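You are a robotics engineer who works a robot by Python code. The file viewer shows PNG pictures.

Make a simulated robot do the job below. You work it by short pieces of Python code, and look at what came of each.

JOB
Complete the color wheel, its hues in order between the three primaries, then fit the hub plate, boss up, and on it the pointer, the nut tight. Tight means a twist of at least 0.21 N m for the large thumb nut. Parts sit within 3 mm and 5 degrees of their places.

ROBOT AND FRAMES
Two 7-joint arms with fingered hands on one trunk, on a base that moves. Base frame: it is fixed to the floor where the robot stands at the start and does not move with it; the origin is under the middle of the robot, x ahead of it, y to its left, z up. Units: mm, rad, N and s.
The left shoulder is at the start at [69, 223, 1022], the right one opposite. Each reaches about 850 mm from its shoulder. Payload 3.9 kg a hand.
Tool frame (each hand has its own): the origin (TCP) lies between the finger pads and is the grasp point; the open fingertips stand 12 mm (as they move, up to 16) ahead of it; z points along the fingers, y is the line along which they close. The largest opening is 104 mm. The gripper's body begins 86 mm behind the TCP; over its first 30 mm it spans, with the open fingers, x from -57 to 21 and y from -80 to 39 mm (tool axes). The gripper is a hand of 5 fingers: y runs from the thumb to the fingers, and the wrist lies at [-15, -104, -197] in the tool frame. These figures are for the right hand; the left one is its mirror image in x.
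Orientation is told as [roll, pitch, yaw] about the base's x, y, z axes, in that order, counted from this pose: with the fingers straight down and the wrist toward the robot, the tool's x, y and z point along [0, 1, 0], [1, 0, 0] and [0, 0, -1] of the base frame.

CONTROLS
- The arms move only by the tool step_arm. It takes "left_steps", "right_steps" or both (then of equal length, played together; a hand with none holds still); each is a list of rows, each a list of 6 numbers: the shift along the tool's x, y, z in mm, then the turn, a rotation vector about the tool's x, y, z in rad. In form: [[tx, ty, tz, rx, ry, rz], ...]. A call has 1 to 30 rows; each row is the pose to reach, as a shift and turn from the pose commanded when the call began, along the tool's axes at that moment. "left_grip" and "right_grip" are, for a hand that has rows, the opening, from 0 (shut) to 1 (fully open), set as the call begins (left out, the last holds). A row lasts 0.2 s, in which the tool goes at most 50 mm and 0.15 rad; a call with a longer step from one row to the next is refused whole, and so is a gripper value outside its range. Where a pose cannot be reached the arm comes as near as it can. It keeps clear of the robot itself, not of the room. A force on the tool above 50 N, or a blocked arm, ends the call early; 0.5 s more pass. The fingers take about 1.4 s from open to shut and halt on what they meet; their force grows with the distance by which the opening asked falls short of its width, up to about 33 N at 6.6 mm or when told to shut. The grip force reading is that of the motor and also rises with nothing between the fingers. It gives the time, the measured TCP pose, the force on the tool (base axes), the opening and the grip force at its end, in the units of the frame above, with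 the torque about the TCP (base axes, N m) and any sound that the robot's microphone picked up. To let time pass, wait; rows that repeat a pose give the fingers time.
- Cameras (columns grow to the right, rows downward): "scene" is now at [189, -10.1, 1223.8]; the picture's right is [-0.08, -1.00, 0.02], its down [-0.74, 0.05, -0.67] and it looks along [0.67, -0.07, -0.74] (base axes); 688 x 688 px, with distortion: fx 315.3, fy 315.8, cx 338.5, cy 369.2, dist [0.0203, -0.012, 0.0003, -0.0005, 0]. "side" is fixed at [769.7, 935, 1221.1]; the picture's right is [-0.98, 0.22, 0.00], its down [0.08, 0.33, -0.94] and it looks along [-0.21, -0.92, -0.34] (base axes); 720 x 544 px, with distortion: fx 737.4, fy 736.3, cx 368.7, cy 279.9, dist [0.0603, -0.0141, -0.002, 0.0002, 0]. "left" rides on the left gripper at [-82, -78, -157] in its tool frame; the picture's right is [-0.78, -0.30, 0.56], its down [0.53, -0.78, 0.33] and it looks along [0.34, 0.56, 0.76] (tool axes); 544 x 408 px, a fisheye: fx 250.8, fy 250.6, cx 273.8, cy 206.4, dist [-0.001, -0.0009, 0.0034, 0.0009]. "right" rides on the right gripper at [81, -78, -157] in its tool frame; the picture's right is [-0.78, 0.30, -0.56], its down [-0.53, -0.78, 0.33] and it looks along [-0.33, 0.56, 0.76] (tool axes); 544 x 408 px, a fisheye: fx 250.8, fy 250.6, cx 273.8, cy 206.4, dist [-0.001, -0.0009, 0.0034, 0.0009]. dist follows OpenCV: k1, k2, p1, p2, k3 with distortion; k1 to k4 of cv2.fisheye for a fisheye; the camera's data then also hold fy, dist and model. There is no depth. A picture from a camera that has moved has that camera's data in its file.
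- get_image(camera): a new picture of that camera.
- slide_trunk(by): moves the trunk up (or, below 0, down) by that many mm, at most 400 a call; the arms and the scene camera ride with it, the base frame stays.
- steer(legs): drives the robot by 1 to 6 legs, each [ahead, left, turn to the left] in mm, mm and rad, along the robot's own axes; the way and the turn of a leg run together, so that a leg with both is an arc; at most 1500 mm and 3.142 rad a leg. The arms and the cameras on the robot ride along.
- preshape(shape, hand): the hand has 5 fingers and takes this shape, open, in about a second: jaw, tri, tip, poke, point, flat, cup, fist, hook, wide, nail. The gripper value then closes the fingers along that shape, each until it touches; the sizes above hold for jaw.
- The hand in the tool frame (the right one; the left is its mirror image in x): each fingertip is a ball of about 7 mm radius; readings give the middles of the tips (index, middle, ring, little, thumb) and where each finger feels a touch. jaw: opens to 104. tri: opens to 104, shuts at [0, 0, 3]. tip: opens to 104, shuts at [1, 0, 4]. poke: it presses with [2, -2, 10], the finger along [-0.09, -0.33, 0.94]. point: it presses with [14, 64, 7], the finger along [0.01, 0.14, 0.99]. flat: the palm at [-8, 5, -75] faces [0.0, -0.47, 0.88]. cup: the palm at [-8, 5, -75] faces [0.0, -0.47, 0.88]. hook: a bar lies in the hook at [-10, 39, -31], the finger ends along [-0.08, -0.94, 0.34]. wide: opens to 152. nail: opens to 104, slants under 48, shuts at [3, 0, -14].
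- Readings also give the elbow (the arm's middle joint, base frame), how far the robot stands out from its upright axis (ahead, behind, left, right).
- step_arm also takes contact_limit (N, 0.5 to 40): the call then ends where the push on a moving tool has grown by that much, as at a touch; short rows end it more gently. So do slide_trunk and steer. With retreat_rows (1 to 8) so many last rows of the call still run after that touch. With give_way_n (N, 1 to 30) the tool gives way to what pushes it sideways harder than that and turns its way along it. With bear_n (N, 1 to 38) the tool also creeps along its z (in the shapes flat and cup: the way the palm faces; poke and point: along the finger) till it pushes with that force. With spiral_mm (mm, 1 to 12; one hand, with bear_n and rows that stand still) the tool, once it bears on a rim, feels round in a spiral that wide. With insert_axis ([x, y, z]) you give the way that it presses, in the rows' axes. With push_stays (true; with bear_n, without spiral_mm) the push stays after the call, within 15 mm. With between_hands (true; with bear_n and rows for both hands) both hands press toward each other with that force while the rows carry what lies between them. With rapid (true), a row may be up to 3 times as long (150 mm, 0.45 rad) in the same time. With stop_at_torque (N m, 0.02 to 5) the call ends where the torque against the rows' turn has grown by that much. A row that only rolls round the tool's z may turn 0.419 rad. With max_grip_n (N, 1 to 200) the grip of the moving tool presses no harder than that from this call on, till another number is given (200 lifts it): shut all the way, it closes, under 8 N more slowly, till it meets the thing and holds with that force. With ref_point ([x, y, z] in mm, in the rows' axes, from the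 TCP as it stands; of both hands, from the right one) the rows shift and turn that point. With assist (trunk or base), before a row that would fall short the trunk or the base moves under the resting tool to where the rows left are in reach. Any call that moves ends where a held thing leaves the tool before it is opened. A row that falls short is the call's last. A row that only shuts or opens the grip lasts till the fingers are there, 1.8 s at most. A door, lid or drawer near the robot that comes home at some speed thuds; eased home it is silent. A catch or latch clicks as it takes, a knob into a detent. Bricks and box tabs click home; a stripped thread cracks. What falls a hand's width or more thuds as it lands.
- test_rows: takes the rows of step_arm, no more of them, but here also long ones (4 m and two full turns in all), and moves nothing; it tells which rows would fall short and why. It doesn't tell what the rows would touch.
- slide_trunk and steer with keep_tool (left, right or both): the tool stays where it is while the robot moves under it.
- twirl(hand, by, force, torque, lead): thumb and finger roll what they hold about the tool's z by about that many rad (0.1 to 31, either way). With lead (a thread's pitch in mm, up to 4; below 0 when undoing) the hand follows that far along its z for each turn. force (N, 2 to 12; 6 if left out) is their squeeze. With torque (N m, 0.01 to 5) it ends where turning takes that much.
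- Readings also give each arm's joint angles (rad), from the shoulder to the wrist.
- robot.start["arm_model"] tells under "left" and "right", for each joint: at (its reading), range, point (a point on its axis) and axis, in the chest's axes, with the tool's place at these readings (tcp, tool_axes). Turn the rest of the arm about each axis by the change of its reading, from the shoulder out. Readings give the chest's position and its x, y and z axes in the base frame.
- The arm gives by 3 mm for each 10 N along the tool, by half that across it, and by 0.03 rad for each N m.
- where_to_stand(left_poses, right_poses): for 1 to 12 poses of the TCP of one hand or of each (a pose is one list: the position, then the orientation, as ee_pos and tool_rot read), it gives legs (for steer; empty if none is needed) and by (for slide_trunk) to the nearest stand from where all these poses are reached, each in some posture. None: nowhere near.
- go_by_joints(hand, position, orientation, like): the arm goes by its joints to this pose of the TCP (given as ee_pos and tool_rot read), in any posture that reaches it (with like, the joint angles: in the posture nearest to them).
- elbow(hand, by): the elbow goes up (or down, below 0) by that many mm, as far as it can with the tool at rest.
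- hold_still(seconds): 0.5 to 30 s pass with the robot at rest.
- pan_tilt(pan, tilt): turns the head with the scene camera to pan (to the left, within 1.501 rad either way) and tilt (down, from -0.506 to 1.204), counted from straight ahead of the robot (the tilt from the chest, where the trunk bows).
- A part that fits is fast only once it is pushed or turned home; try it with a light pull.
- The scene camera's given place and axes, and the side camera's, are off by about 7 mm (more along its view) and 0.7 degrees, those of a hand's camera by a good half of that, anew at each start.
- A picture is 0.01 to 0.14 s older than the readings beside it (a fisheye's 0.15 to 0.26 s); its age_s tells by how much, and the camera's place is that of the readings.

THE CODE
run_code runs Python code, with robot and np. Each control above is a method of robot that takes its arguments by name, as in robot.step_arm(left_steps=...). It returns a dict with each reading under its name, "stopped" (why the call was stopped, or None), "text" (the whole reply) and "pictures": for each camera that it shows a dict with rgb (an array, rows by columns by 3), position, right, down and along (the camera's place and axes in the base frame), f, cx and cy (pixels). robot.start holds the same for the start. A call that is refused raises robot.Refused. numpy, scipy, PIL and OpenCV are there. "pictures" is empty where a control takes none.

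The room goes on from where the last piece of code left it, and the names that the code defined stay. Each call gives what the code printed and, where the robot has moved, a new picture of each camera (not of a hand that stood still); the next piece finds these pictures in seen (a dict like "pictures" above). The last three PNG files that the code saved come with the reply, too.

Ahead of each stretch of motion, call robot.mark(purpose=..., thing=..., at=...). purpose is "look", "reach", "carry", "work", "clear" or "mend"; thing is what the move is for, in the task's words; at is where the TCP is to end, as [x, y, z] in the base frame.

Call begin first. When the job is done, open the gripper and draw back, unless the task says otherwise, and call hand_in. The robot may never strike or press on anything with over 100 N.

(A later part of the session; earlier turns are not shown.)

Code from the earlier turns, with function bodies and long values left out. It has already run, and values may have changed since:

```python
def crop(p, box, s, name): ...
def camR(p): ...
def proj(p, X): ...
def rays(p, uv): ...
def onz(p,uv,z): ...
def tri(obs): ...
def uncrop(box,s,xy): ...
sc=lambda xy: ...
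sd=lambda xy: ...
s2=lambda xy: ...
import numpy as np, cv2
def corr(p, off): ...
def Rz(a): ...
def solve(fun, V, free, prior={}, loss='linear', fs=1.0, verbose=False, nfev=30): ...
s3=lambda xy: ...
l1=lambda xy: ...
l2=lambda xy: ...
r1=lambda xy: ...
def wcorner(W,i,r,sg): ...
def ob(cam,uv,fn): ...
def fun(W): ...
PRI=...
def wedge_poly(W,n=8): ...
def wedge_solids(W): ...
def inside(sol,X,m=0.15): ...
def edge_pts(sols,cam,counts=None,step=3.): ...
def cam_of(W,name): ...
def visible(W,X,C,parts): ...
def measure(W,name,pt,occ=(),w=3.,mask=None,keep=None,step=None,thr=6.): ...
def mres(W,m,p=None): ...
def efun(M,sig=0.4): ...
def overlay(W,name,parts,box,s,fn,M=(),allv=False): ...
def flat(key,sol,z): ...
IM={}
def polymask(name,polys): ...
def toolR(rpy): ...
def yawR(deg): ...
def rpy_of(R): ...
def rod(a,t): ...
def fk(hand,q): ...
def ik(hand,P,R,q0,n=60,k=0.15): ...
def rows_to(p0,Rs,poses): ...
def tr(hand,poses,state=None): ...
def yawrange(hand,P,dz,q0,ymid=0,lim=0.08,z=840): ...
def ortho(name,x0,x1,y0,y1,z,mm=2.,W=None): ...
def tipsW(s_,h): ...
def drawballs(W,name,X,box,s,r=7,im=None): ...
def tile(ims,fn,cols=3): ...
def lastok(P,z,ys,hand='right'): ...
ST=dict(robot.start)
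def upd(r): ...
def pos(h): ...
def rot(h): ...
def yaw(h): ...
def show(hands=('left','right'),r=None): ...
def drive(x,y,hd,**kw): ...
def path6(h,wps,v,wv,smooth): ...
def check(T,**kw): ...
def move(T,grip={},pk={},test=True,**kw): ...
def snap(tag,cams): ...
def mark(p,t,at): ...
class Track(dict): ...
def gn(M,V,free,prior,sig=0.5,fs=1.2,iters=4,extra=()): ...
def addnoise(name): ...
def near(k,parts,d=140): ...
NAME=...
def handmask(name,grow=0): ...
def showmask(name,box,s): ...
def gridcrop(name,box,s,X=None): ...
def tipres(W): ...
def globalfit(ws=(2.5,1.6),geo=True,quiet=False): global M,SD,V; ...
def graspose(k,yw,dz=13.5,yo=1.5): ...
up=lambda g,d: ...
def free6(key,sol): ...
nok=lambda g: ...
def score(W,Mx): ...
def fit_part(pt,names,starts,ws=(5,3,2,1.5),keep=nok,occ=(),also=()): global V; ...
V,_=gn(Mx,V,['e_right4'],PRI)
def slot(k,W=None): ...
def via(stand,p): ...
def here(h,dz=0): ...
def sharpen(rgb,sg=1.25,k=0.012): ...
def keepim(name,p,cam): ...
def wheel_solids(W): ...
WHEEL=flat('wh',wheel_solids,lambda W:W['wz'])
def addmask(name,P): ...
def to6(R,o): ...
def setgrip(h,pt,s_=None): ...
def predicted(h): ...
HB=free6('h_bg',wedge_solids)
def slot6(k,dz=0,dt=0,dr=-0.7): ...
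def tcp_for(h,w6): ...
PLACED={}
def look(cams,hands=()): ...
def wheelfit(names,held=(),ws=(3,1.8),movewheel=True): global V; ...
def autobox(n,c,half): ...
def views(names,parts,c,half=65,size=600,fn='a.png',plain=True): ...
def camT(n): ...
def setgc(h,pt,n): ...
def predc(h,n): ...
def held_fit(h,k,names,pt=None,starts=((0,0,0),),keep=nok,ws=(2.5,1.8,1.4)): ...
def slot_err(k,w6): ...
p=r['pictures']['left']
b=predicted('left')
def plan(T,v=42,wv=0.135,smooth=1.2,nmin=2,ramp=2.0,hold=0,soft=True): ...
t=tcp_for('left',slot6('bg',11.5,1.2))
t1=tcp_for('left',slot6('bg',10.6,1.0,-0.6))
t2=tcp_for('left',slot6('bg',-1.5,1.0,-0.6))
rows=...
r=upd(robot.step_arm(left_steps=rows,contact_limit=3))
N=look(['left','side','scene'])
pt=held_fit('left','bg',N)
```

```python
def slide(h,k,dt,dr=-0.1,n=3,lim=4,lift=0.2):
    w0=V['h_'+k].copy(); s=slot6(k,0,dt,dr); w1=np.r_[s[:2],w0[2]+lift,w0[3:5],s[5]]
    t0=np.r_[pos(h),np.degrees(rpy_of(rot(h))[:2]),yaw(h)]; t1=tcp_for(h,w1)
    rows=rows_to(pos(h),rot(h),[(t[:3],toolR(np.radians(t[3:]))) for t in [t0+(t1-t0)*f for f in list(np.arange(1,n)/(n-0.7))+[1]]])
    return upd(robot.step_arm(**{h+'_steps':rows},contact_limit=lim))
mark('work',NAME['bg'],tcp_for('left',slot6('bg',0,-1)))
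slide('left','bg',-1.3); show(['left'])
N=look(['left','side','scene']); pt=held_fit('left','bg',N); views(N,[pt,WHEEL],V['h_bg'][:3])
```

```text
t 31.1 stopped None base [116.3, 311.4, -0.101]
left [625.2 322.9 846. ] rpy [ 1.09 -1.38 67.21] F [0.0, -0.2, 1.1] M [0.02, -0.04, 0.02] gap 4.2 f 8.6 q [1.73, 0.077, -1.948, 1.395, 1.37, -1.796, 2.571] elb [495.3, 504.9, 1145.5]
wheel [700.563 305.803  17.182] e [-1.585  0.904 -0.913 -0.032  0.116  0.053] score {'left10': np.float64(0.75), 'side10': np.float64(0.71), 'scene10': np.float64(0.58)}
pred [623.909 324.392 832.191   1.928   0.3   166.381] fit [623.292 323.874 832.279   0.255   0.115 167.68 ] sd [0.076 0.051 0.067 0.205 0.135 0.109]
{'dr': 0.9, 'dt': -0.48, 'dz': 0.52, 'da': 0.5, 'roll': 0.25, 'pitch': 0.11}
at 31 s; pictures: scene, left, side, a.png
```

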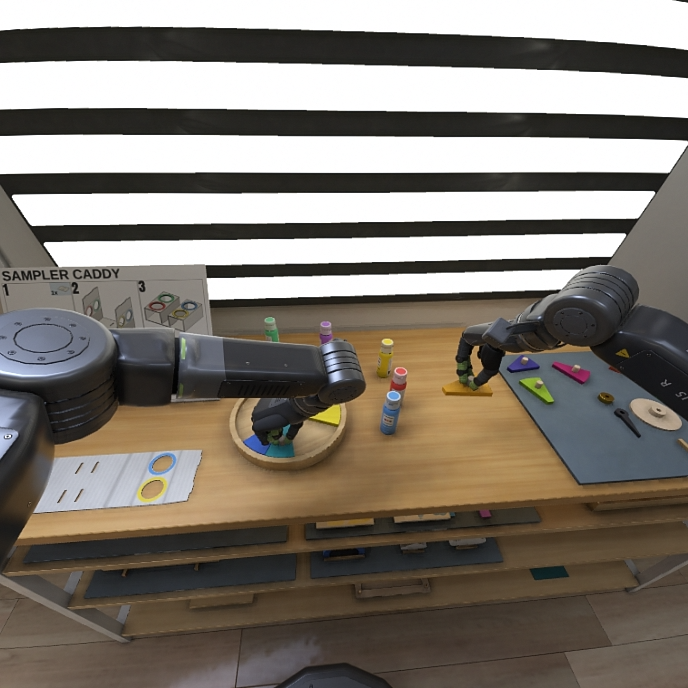

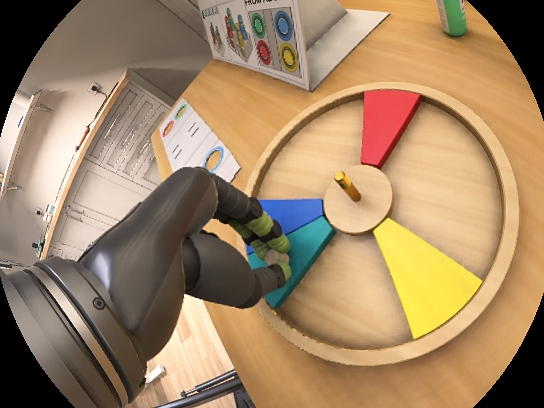

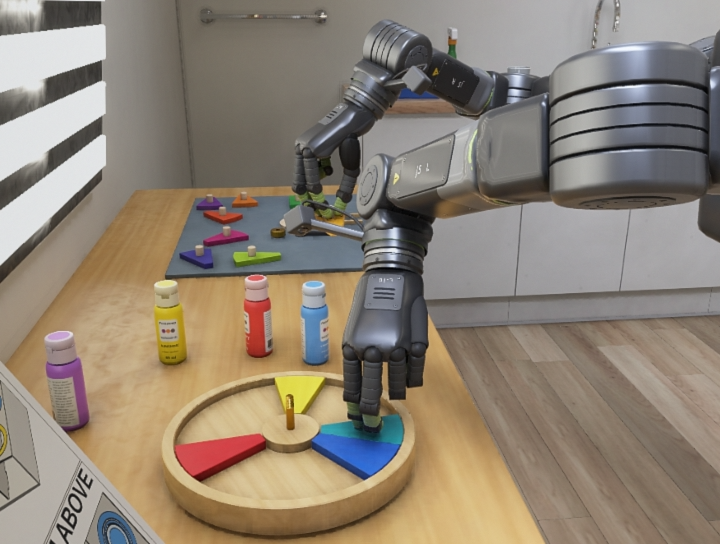

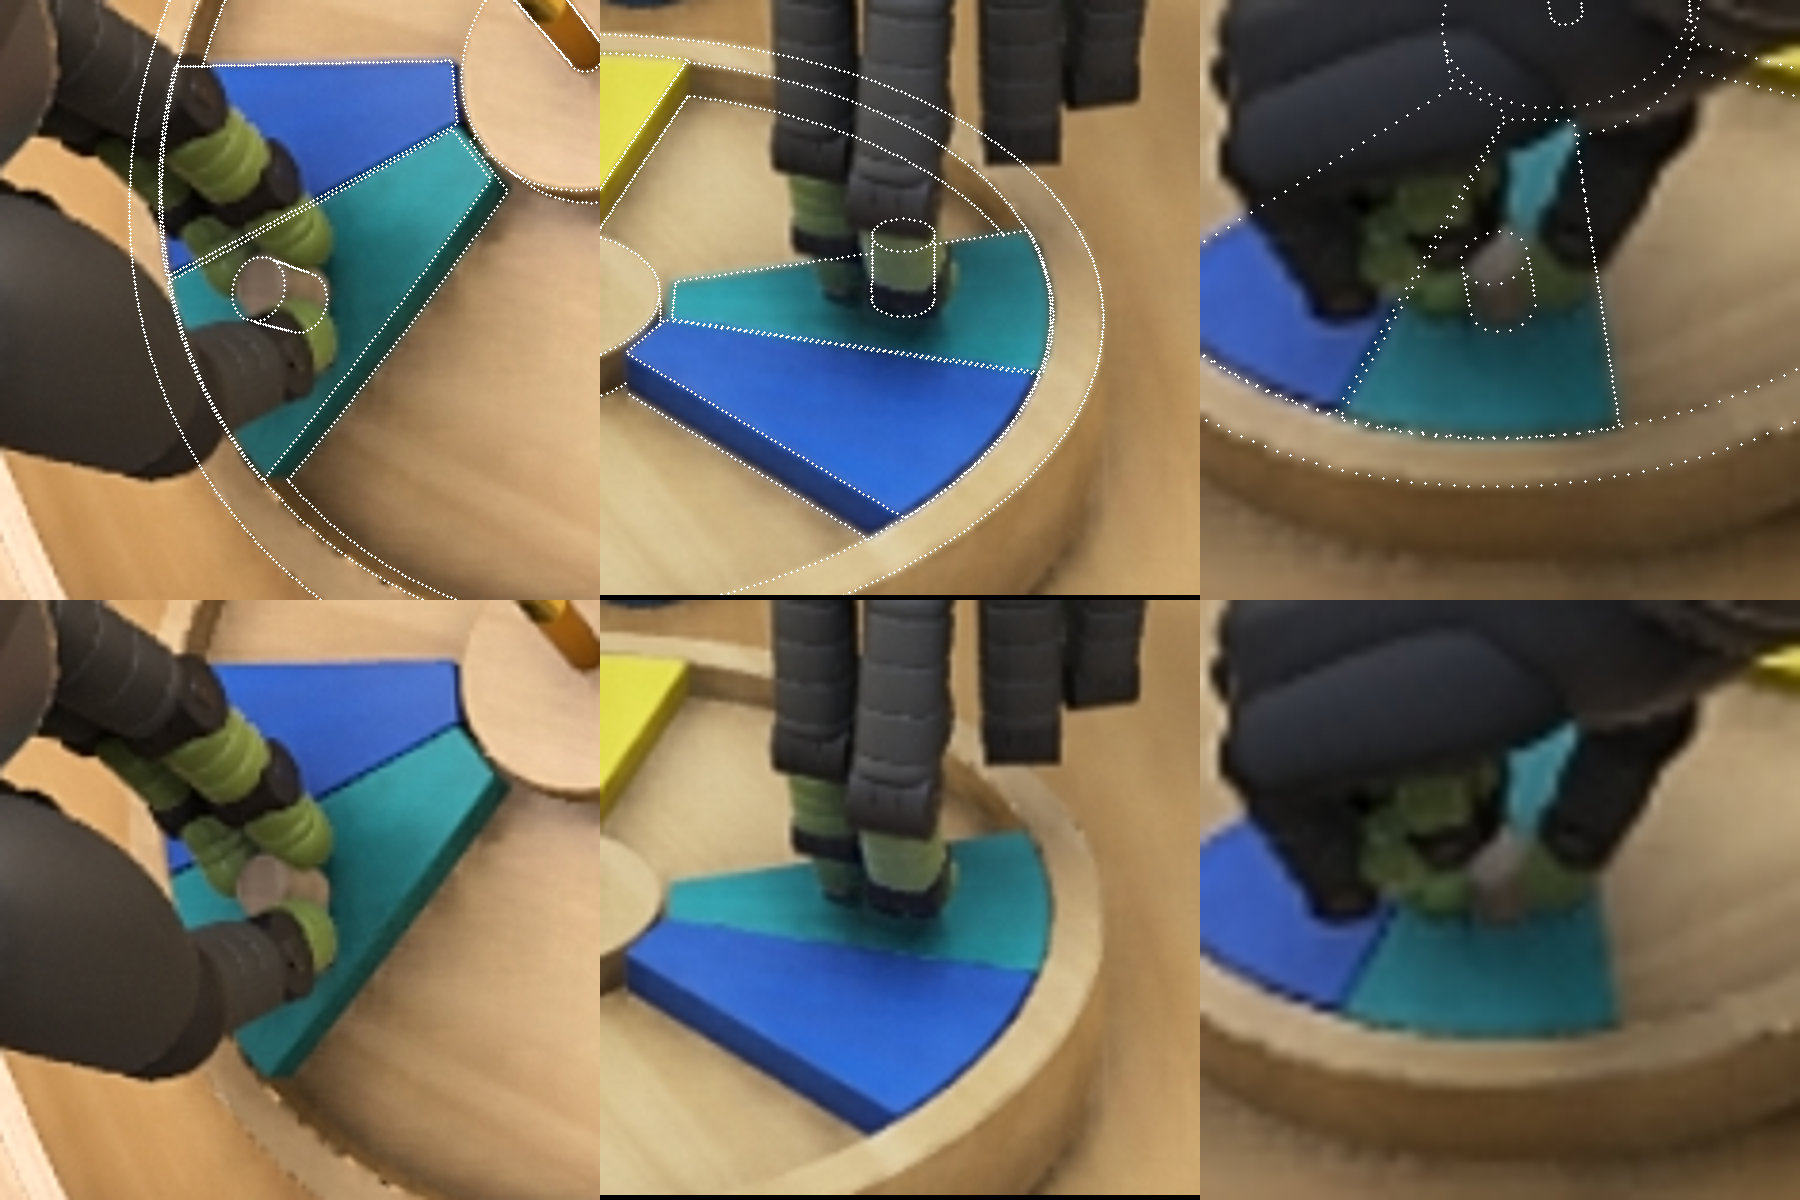

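```python
def placed(k):
    V['s_'+k]=V['h_'+k][[0,1,5]].copy(); PLACED[k]=flat('s_'+k,wedge_solids,lambda W:W['wz']-W['thp']+W['th'])
def release(h,g=0.22,dz=45):
    rows=[[0,0,z,0,0,0] for z in(0,0,-3,-15,-dz*0.75,-dz)]
    return upd(robot.step_arm(**{h+'_steps':rows,h+'_grip':g}))
mark('clear',NAME['bg'],(560,540,965))
release('left'); placed('bg'); show(['left'])
t=tcp_for('right',slot6('yo',14,1.2))
T={'left':[(600,400,950,70),(560,560,965,70)],'right':[(650,90,965,14),(t[0]-8,t[1]-20,940,t[5]),np.r_[t[:2],t[2]+25,t[3:]],t]}
print(t,check(T,v=36))
mark('carry',NAME['yo'],tcp_for('right',slot6('yo')))
move(T,pk=dict(v=36),grip={'left':0.3}); show()
N=look(['right','side','scene','left']); pt=held_fit('right','yo',N); views(N,[pt,WHEEL,PLACED['bg']],V['h_yo'][:3],size=480)
```

```text
t 33.7 stopped None base [116.3, 311.4, -0.101]
left [627.  322.4 889.4] rpy [ 0.97 -1.38 67.21] F [-0.5, 0.2, -0.5] M [-0.01, 0.02, 0.02] gap 21.4 f 0.1 q [1.794, 0.094, -1.894, 1.414, 1.407, -1.859, 2.539] elb [491.8, 509.6, 1165.7]
[724.568 236.555 857.667   0.278  -0.649  21.191] every row is in reach
t 37.4 stopped None base [116.3, 311.4, -0.101]
left [559.5 560.5 968. ] rpy [-0.17 -0.06 70.19] F [-0.1, -0.3, 0.3] M [-0.03, 0.0, 0.02] gap 28.0 f 0.1 q [2.267, 0.803, -2.162, 2.115, 1.475, -1.778, 2.489] elb [394.7, 734.4, 1251.5]
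right [725.6 236.4 856.5] rpy [-0.06 -0.57 21.37] F [0.8, -0.2, -0.1] M [0.01, -0.02, 0.0] gap 5.4 f 8.7 q [1.285, 0.316, -1.196, 1.347, -2.274, 1.138, -2.642] elb [412.0, -26.3, 1015.9]
wheel [700.585 305.765  17.124] e [-1.111  0.286  1.559  0.138 -0.086  0.144] score {'right11': np.float64(0.71), 'side11': np.float64(0.42), 'scene11': np.float64(0.59)}
pred [726.28  233.143 841.57   -0.039   0.016 -71.648] fit [725.072 234.135 843.927  -1.255  -0.013 -73.16 ] sd [0.068 0.104 0.099 0.341 0.161 0.124]
{'dr': -2.79, 'dt': 2.31, 'dz': 12.17, 'da': -0.28, 'roll': -1.25, 'pitch': -0.01}
at 37 s; pictures: scene, right, left, side, a.png
```

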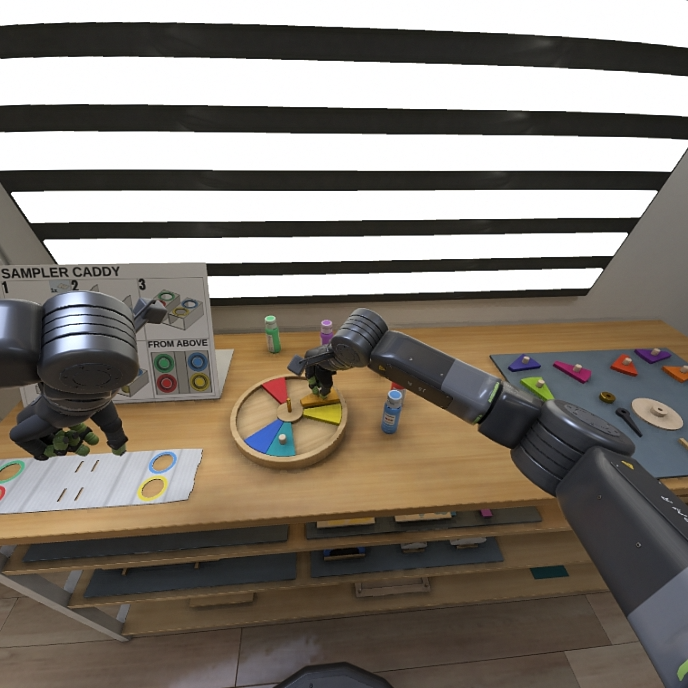

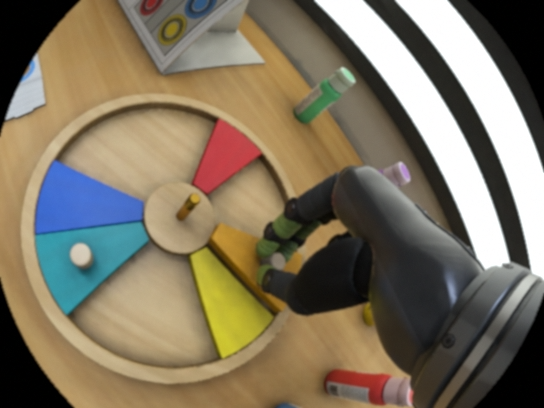

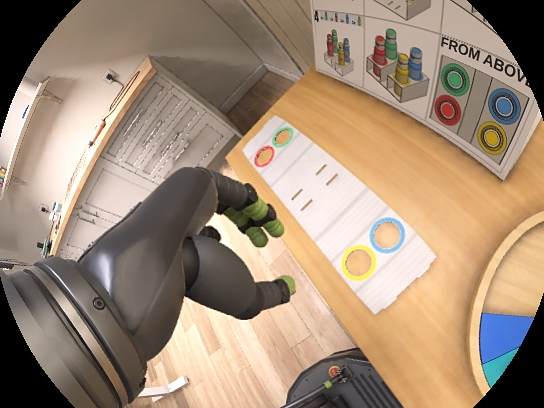

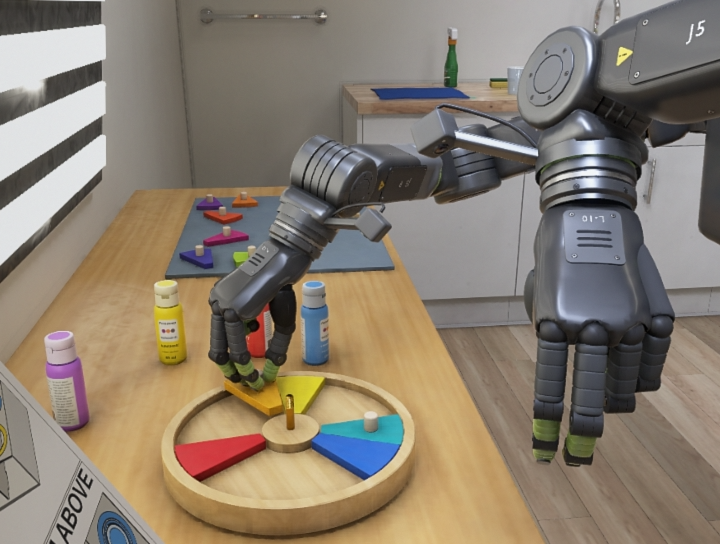

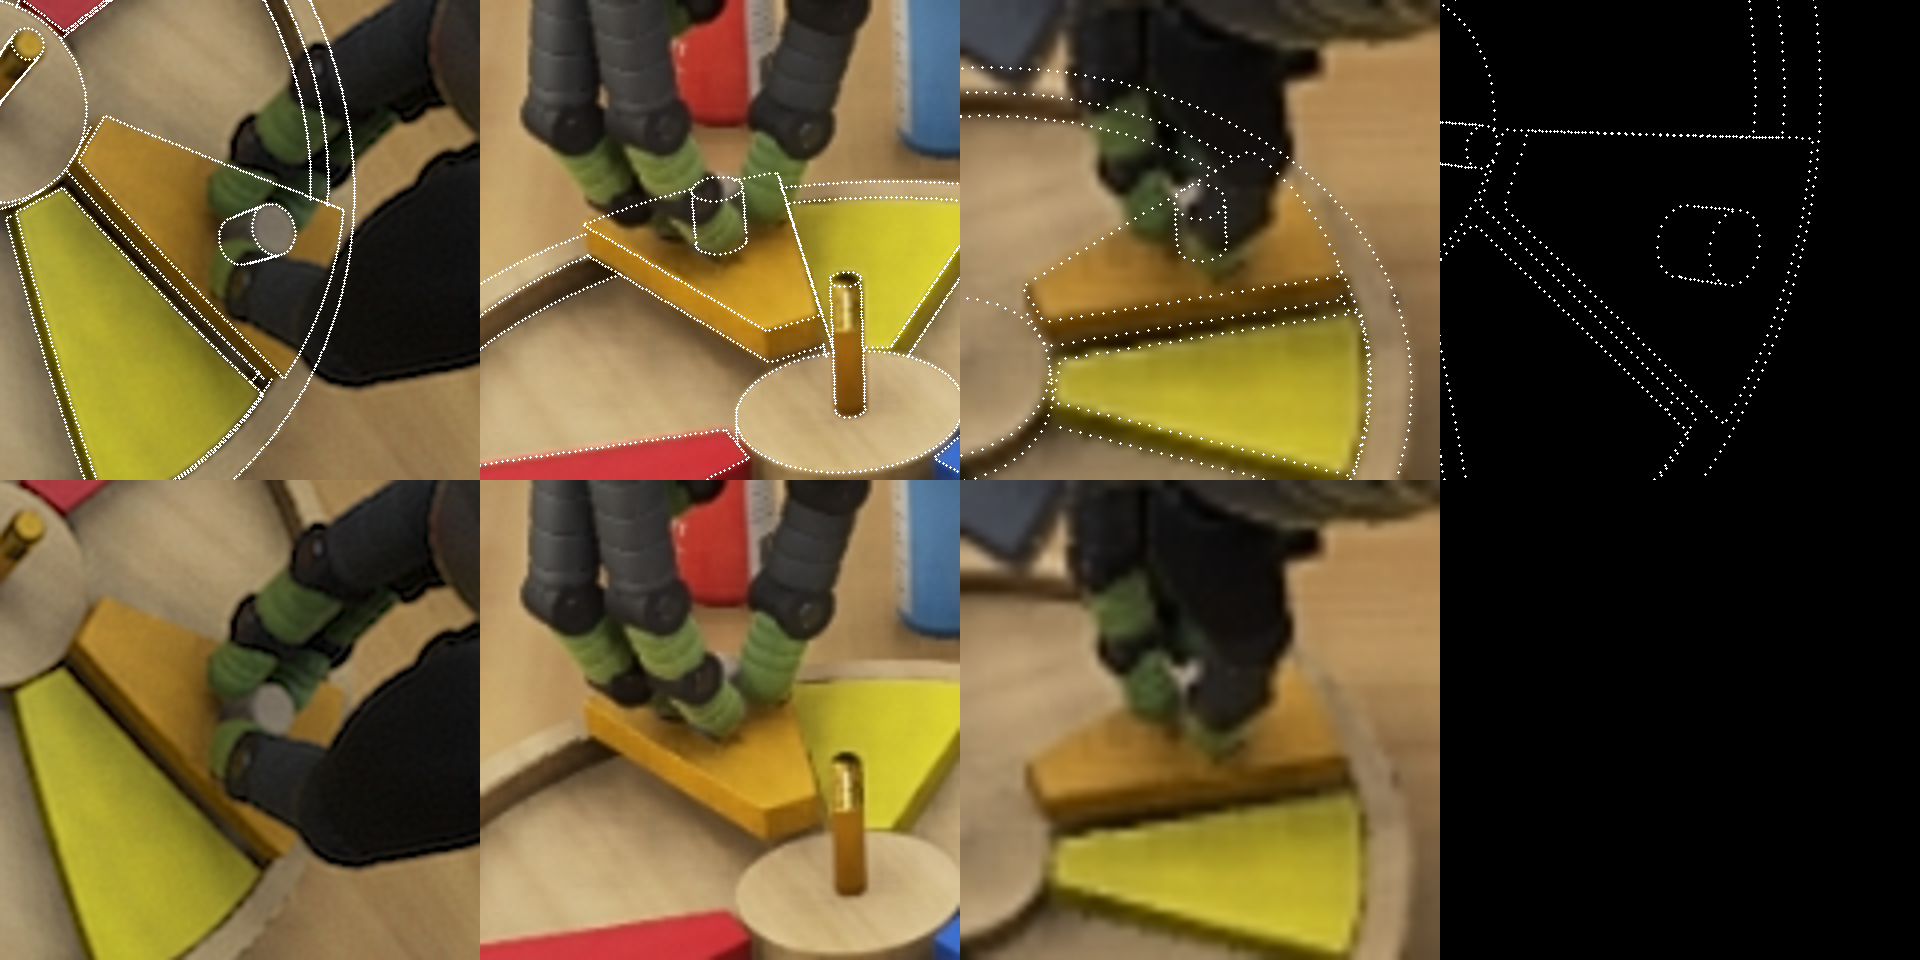

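```python
def insert(h,k,dt,dr=-0.6,lim=3,top=10.8):
    z0=min(top,slot_err(k,V['h_'+k])['dz'])
    t1=tcp_for(h,slot6(k,z0,dt,dr)); t2=tcp_for(h,slot6(k,-2,dt,dr))
    rows=rows_to(pos(h),rot(h),[(t[:3],toolR(np.radians(t[3:]))) for t in [t1+(t2-t1)*f for f in(0,0.08,0.28,0.52,0.76,1)]])
    r=upd(robot.step_arm(**{h+'_steps':rows},contact_limit=lim)); show([h]); return r
insert('right','yo',1.0)
N=look(['right','side','scene']); pt=held_fit('right','yo',N); views(N,[pt,WHEEL,PLACED['bg']],V['h_yo'][:3])
```

```text
t 39.4 stopped stopped in row 6 (right hand): the force on the tool changed by as much as was asked; the commanded pose now lies on the row's line, as far along as the tool got base [116.3, 311.4, -0.101]
right [723.9 234.8 844.4] rpy [ 0.11 -1.78 22.23] F [0.3, 0.2, 1.7] M [0.0, 0.0, -0.01] gap 6.1 f 9.8 q [1.257, 0.335, -1.203, 1.363, -2.292, 1.094, -2.646] elb [407.9, -29.8, 1008.7]
wheel [700.592 305.792  17.154] e [-0.003  1.218  1.654  0.277  0.207  0.329] score {'right12': np.float64(0.84), 'side12': np.float64(0.64), 'scene12': np.float64(0.5)}
pred [723.613 231.125 831.67    0.274   0.101 -72.587] fit [723.945 231.523 831.432   0.834   0.15  -72.955] sd [0.07  0.091 0.088 0.312 0.148 0.13 ]
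{'dr': -0.6, 'dt': 0.41, 'dz': -0.33, 'da': -0.11, 'roll': 0.83, 'pitch': 0.15}
at 39 s; pictures: scene, right, side, a.png
```

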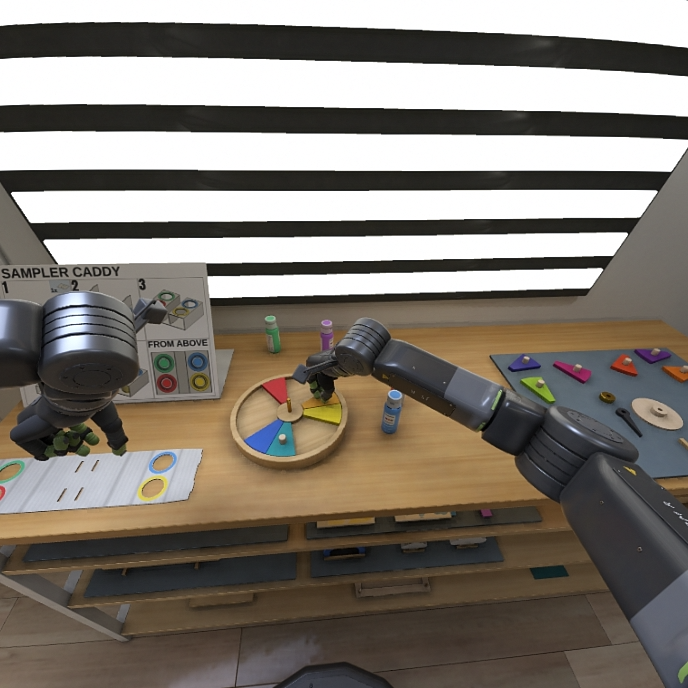

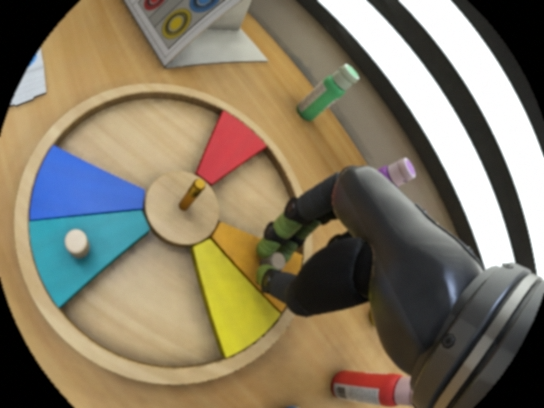

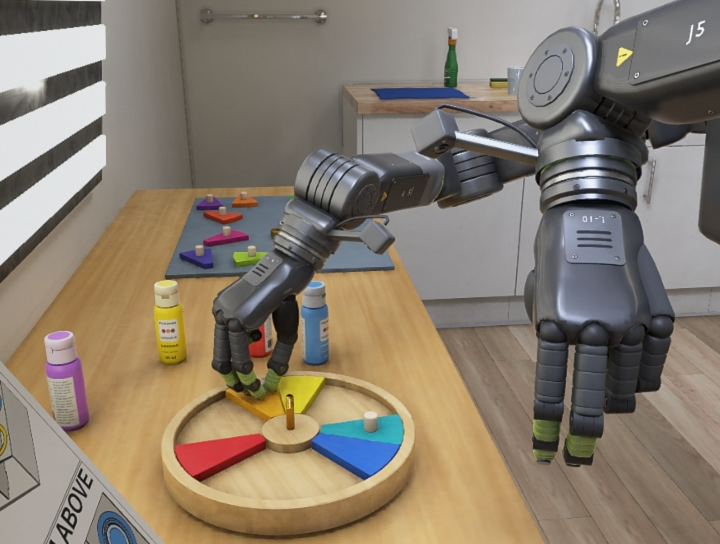

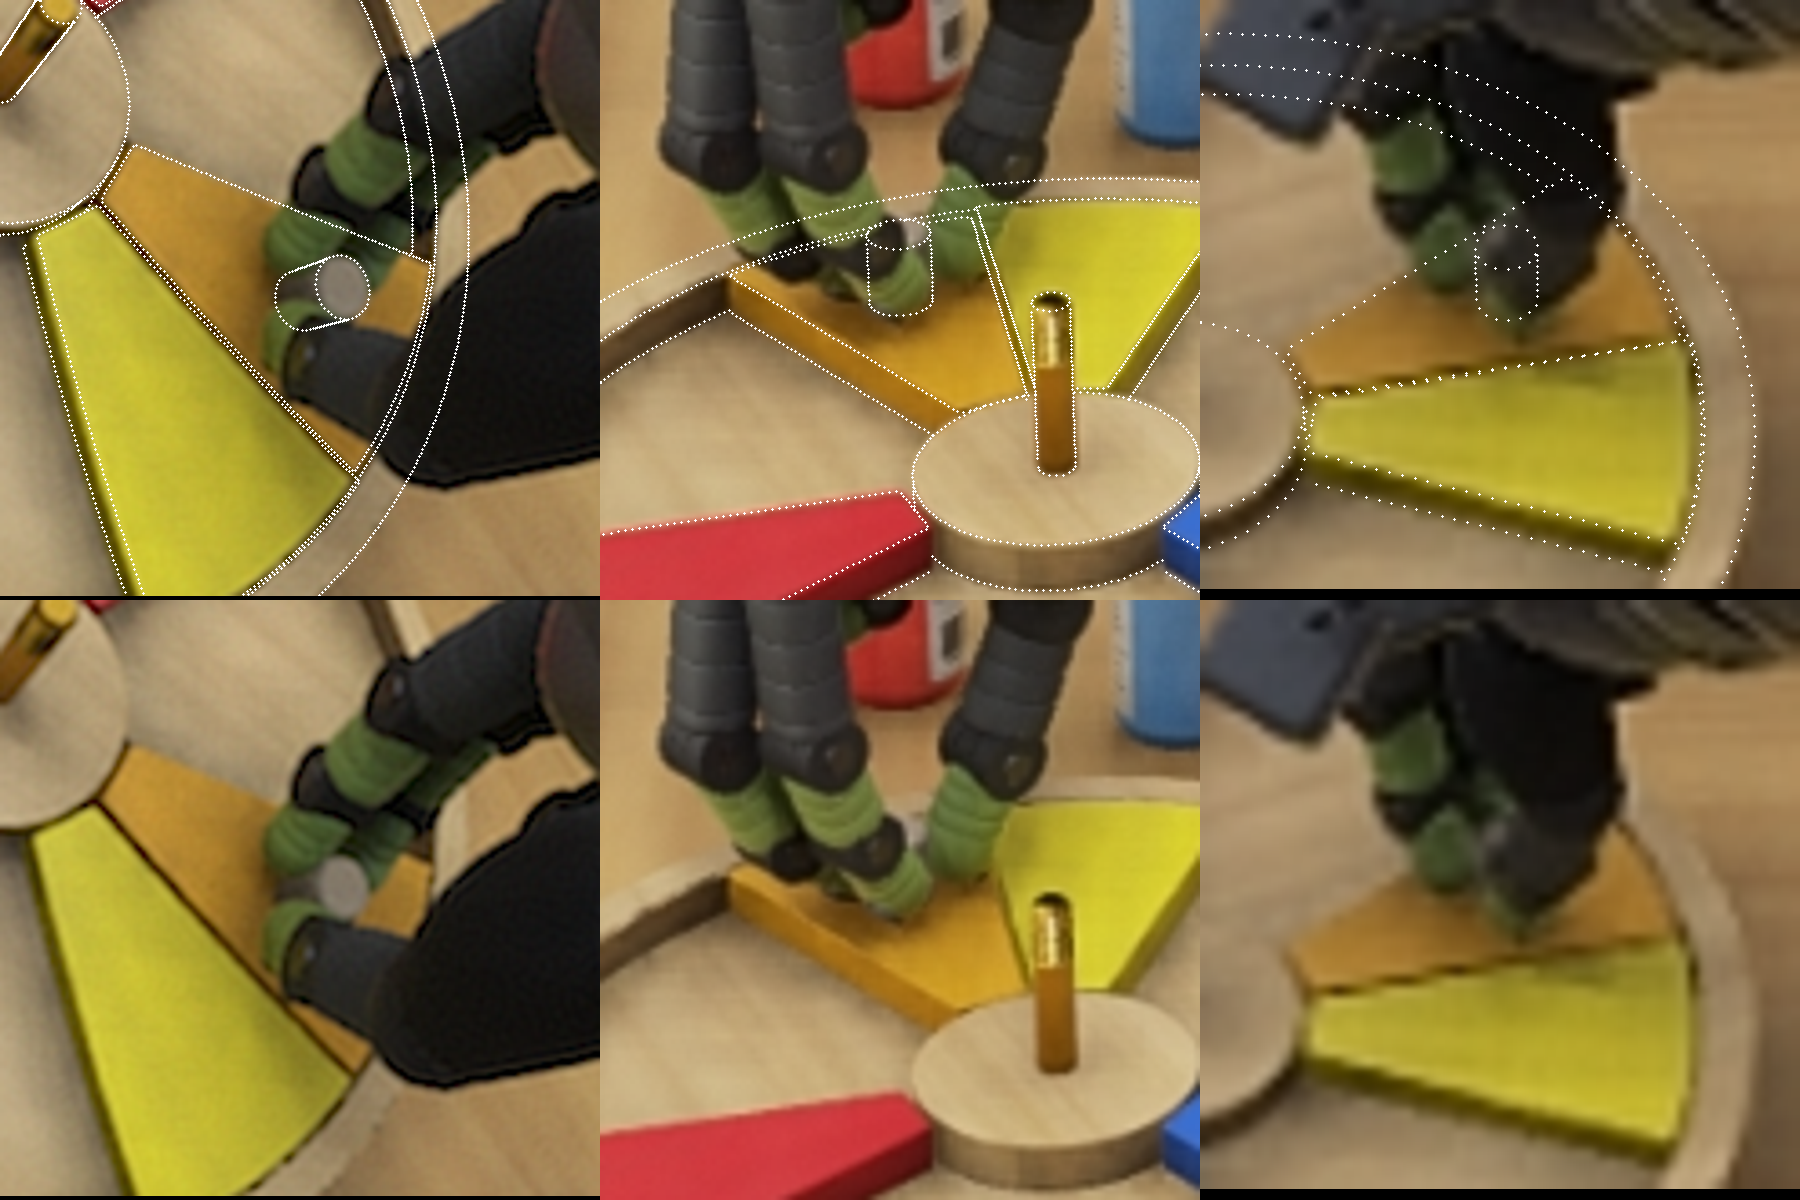

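```python
mark('work',NAME['yo'],tcp_for('right',slot6('yo',0,-1)))
slide('right','yo',-1.4,0.1); show(['right'])
N=look(['right','side','scene']); pt=held_fit('right','yo',N)
mark('clear',NAME['yo'],pos('right')+[0,0,45])
release('right'); placed('yo'); show(['right'])
bx,by,bh=ST['robot x, y, heading']
CRb=Rz(-bh)@np.array(ST['chest axes']).T; CPb=Rz(-bh)@(np.array(ST['chest position'])-[bx,by,0]); print(CPb,CRb)
QS={'right':np.array([1.3,0.6,-1.3,1.6,-2.2,1.3,-2.2]),'left':np.array([1.5,0.6,-1.5,1.7,0.9,-1.5,1.5])}
def feas(h,stand,P,yw):
    Rb=Rz(np.radians(stand[2])); C=Rb@CRb; cp=Rb@CPb+[stand[0],stand[1],0]
    Pc=C.T@(np.array(P[:3])-cp); q=QS[h]; y0=stand[2]+(-20 if h=='right' else 20)
    for y in np.linspace(y0,yw,int(abs(yw-y0)/15)+2):
        q,e,mg,pts=ik(h,Pc,C.T@yawR(y),q,25)
    pw=pts@C.T+cp
    return f'{h} yaw {yw:.0f}: err {e:.0f} margin {mg:.2f} q {q.round(2)} elbow {pw[3].round()} wrist {pw[5].round()} reach {np.linalg.norm(pw[5]-pw[1]):.0f}'
def edge_gap(s): return ((463+0.095*s[1])-s[0])*0.9955-272
for stand,L in [((85,-470,-5.4),[('left','yg',100),('right','ro',35)])]:
    print(stand,edge_gap(stand))
    for h,k,y in L: print(' ',k,feas(h,stand,(*V['w_'+k][:2],835),y))
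for stand,L in [((130,230,-5.4),[('left','yg',-33)]),((165,480,15),[('right','ro',-111)]),((160,400,20),[('right','ro',-111),('left','yg',-33)])]:
    print(stand,edge_gap(stand))
    for h,k,y in L: print(' ',k,feas(h,stand,(*slot(k)[:2],865),y))
crop(IM['scene11'],(150,250,260,410),6,'a.png'); crop(IM['left2'],(30,135,140,235),7,'b.png'); crop(IM['left1'],(0,200,150,408),4,'c.png')
```

```text
t 40.3 stopped None base [116.3, 311.4, -0.101]
right [722.4 234.2 845.1] rpy [-0.11 -2.06 21.26] F [0.2, 0.0, 0.8] M [0.01, -0.03, 0.01] gap 5.1 f 8.3 q [1.253, 0.34, -1.204, 1.379, -2.313, 1.1, -2.62] elb [407.5, -30.5, 1006.5]
wheel [700.533 305.743  17.06 ] e [ 0.949 -0.101  2.446  0.176 -0.458 -0.153] score {'right13': np.float64(0.8), 'side13': np.float64(0.63), 'scene13': np.float64(0.4)}
pred [723.385 230.956 832.287   0.469   0.055 -73.323] fit [724.052 231.106 832.167  -0.017  -0.263 -74.234] sd [0.075 0.095 0.092 0.338 0.158 0.138]
{'dr': -0.2, 'dt': 0.59, 'dz': 0.41, 'da': -1.29, 'roll': -0.02, 'pitch': -0.26}
t 42.7 stopped None base [116.3, 311.4, -0.101]
right [721.1 231.5 891. ] rpy [-0.11 -2.06 21.2 ] F [-0.5, 0.3, 0.2] M [-0.01, 0.02, -0.01] gap 23.0 f 0.1 q [1.328, 0.353, -1.183, 1.422, -2.257, 1.182, -2.611] elb [412.8, -37.8, 1028.2]
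[  -5.836    4.032 1125.6  ] [[ 0.996  0.001  0.084]
 [-0.002  1.     0.001]
 [-0.084 -0.001  0.996]]
(85, -470, -5.4) 59.84992500000004
  yg left yaw 100: err 0 margin 0.11 q [ 1.56  0.29 -1.72  0.93  1.2  -1.89  2.46] elbow [ 463. -202. 1089.] wrist [ 694. -389. 1032.] reach 581
  ro right yaw 35: err 24 margin 0.00 q [ 1.53  0.31 -1.66  1.06 -1.65  0.76 -3.  ] elbow [ 402. -800. 1083.] wrist [ 650. -634. 1032.] reach 564
(130, 230, -5.4) 81.25317500000006
  yg left yaw -33: err 0 margin 0.66 q [ 1.23  0.59 -1.23  1.85  0.85 -1.26  0.71] elbow [ 459.  596. 1012.] wrist [ 568.  318. 1062.] reach 412
(165, 480, 15) 70.05380000000002
  ro right yaw -111: err 0 margin 0.16 q [ 1.77  0.52 -2.04  1.06 -1.56  1.85 -0.47] elbow [ 572.  211. 1148.] wrist [ 800.  391. 1062.] reach 563
(160, 400, 20) 67.46550000000002
  ro right yaw -111: err 0 margin 0.14 q [ 1.76  0.45 -2.05  1.01 -1.48  1.87 -0.37] elbow [ 591.  189. 1147.] wrist [ 800.  391. 1062.] reach 570
  yg left yaw -33: err 0 margin 0.00 q [ 1.36 -0.4  -1.45  1.13  0.86 -1.13  0.64] elbow [ 428.  586. 1040.] wrist [ 568.  318. 1062.] reach 553
at 43 s; pictures: scene, right, side, a.png, b.png, c.png
```

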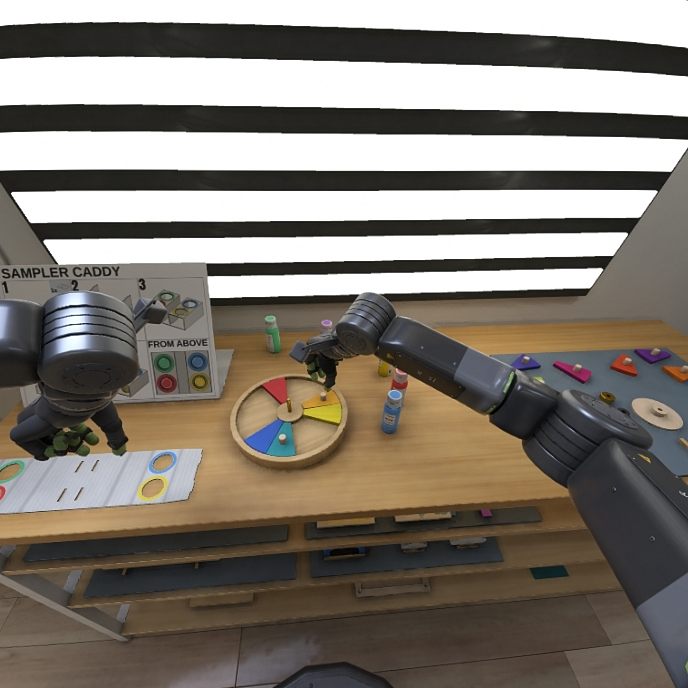

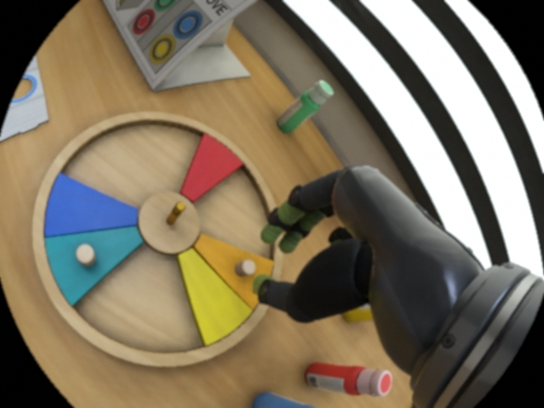

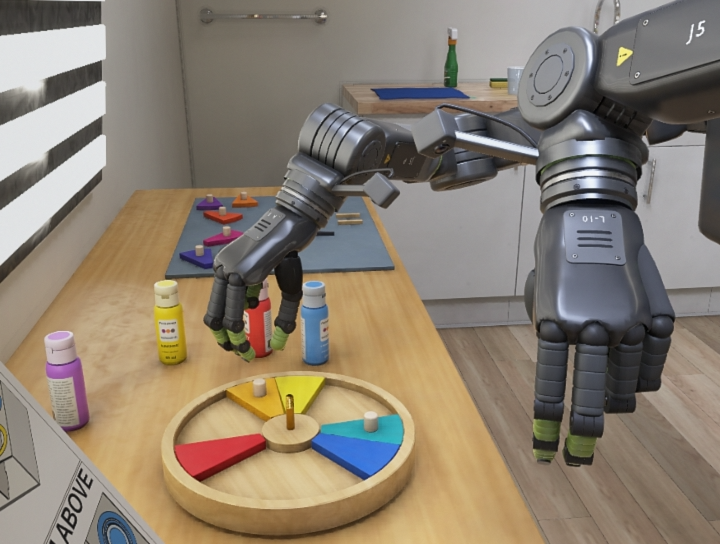

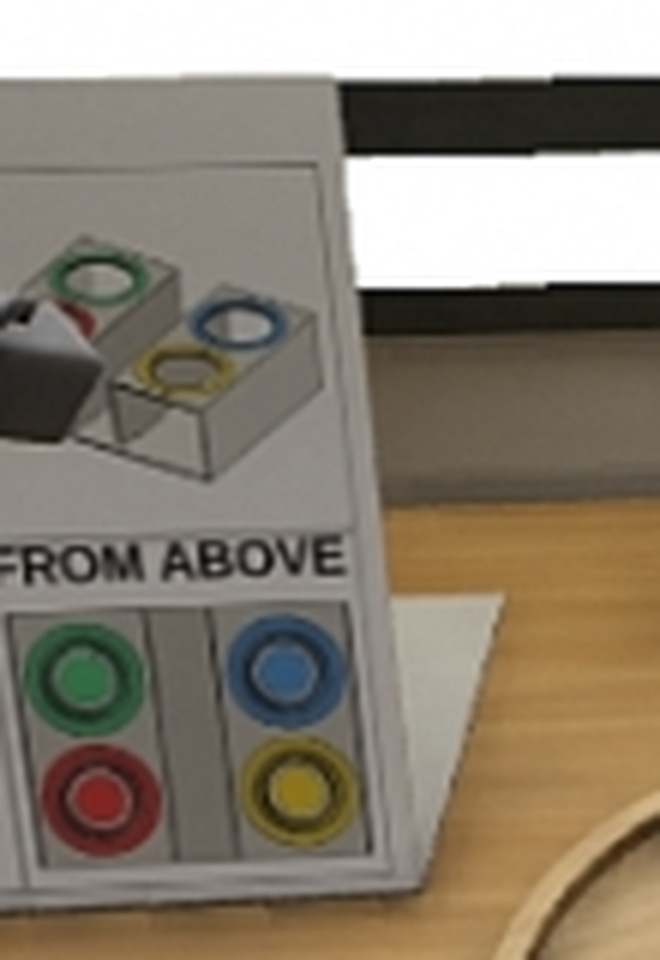

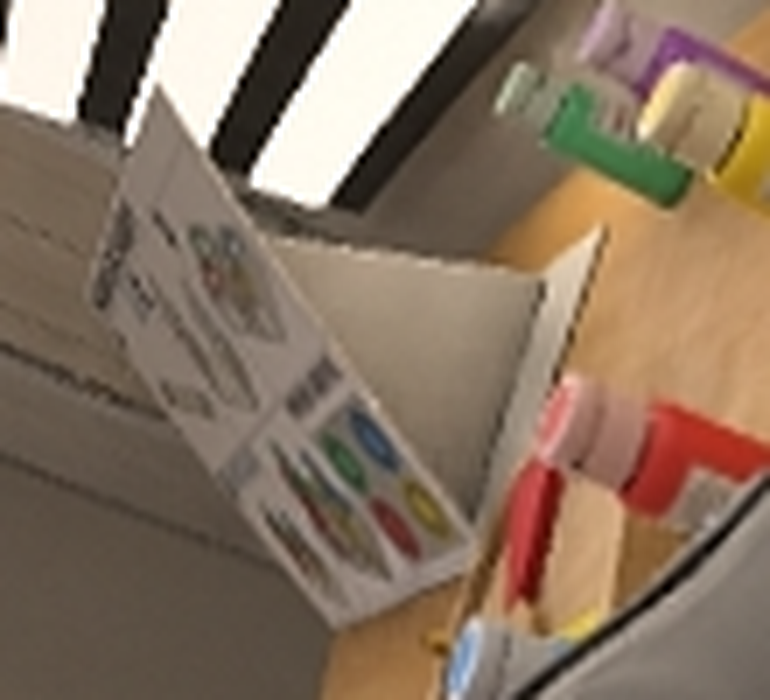

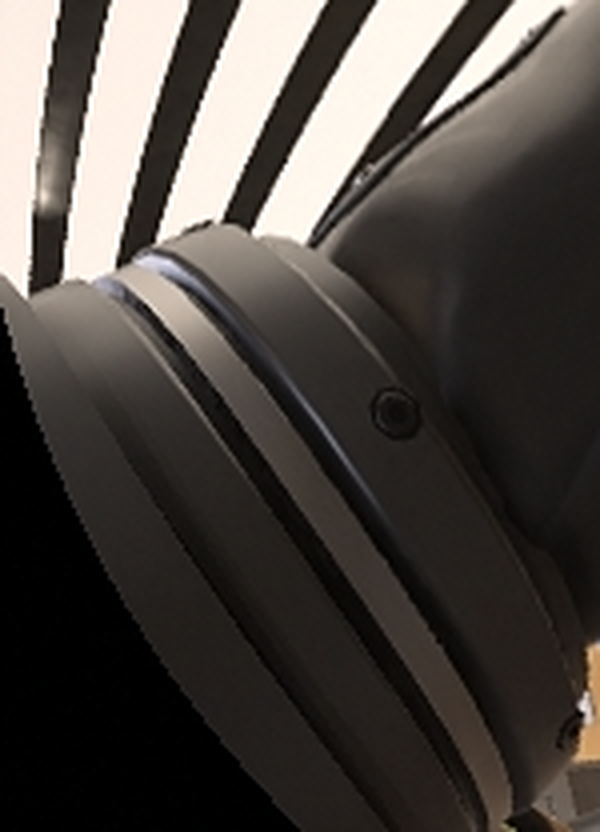

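```python
def audit(names,ks=None,ws=(2.2,1.5)):
    global V
    wheelfit(names,ws=(4,2.5,1.6)); ks=ks or list(PLACED)
    for k in ks: PRI['s_'+k]=(V['s_'+k].copy(),np.array([2,2,2.]))
    for w in ws:
        Mx=[measure(V,n,PLACED[k],[WHEEL]+[p for j,p in PLACED.items() if j!=k],w=w) for n in names for k in ks]
        V,_=gn([m for m in Mx if m],V,['s_'+k for k in ks],PRI,iters=2)
    for k in ks: print(k,slot_err(k,to6(*PLACED[k]['pose'](V))))
N=look(['right','side','scene']); audit(N)
views(N,[WHEEL]+list(PLACED.values()),np.r_[V['wh'][:2],V['wz']],half=125,size=640)
top,res=tri([(cam_of(V,'scene11'),uncrop((150,250),6,(338,76))),(cam_of(V,'left2'),uncrop((30,135),7,(158,84))),(cam_of(V,'scene0'),uncrop((0,100),4,(236,150)))]); print(top,res)
bot,res=tri([(cam_of(V,'scene11'),uncrop((150,250),6,(420,888))),(cam_of(V,'left2'),uncrop((30,135),7,(478,556))),(cam_of(V,'scene0'),uncrop((0,100),4,(364,803)))]); print(bot,res)
SIGN=(bot,top)
```

```text
bg {'dr': 0.57, 'dt': -0.6, 'dz': 0.0, 'da': 0.11, 'roll': 0.0, 'pitch': 0.0}
yo {'dr': -0.22, 'dt': 0.3, 'dz': 0.0, 'da': -1.43, 'roll': 0.0, 'pitch': 0.0}
[ 940.922  445.118 1063.582] [array([-0.1,  0.4]), array([-0.2, -0.2]), array([0.2, 0.1])]
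[787.922 458.85  813.1  ] [array([ 0.4, -0.5]), array([0.7, 0.7]), array([-1. , -1.2])]
at 43 s; pictures: a.png
```

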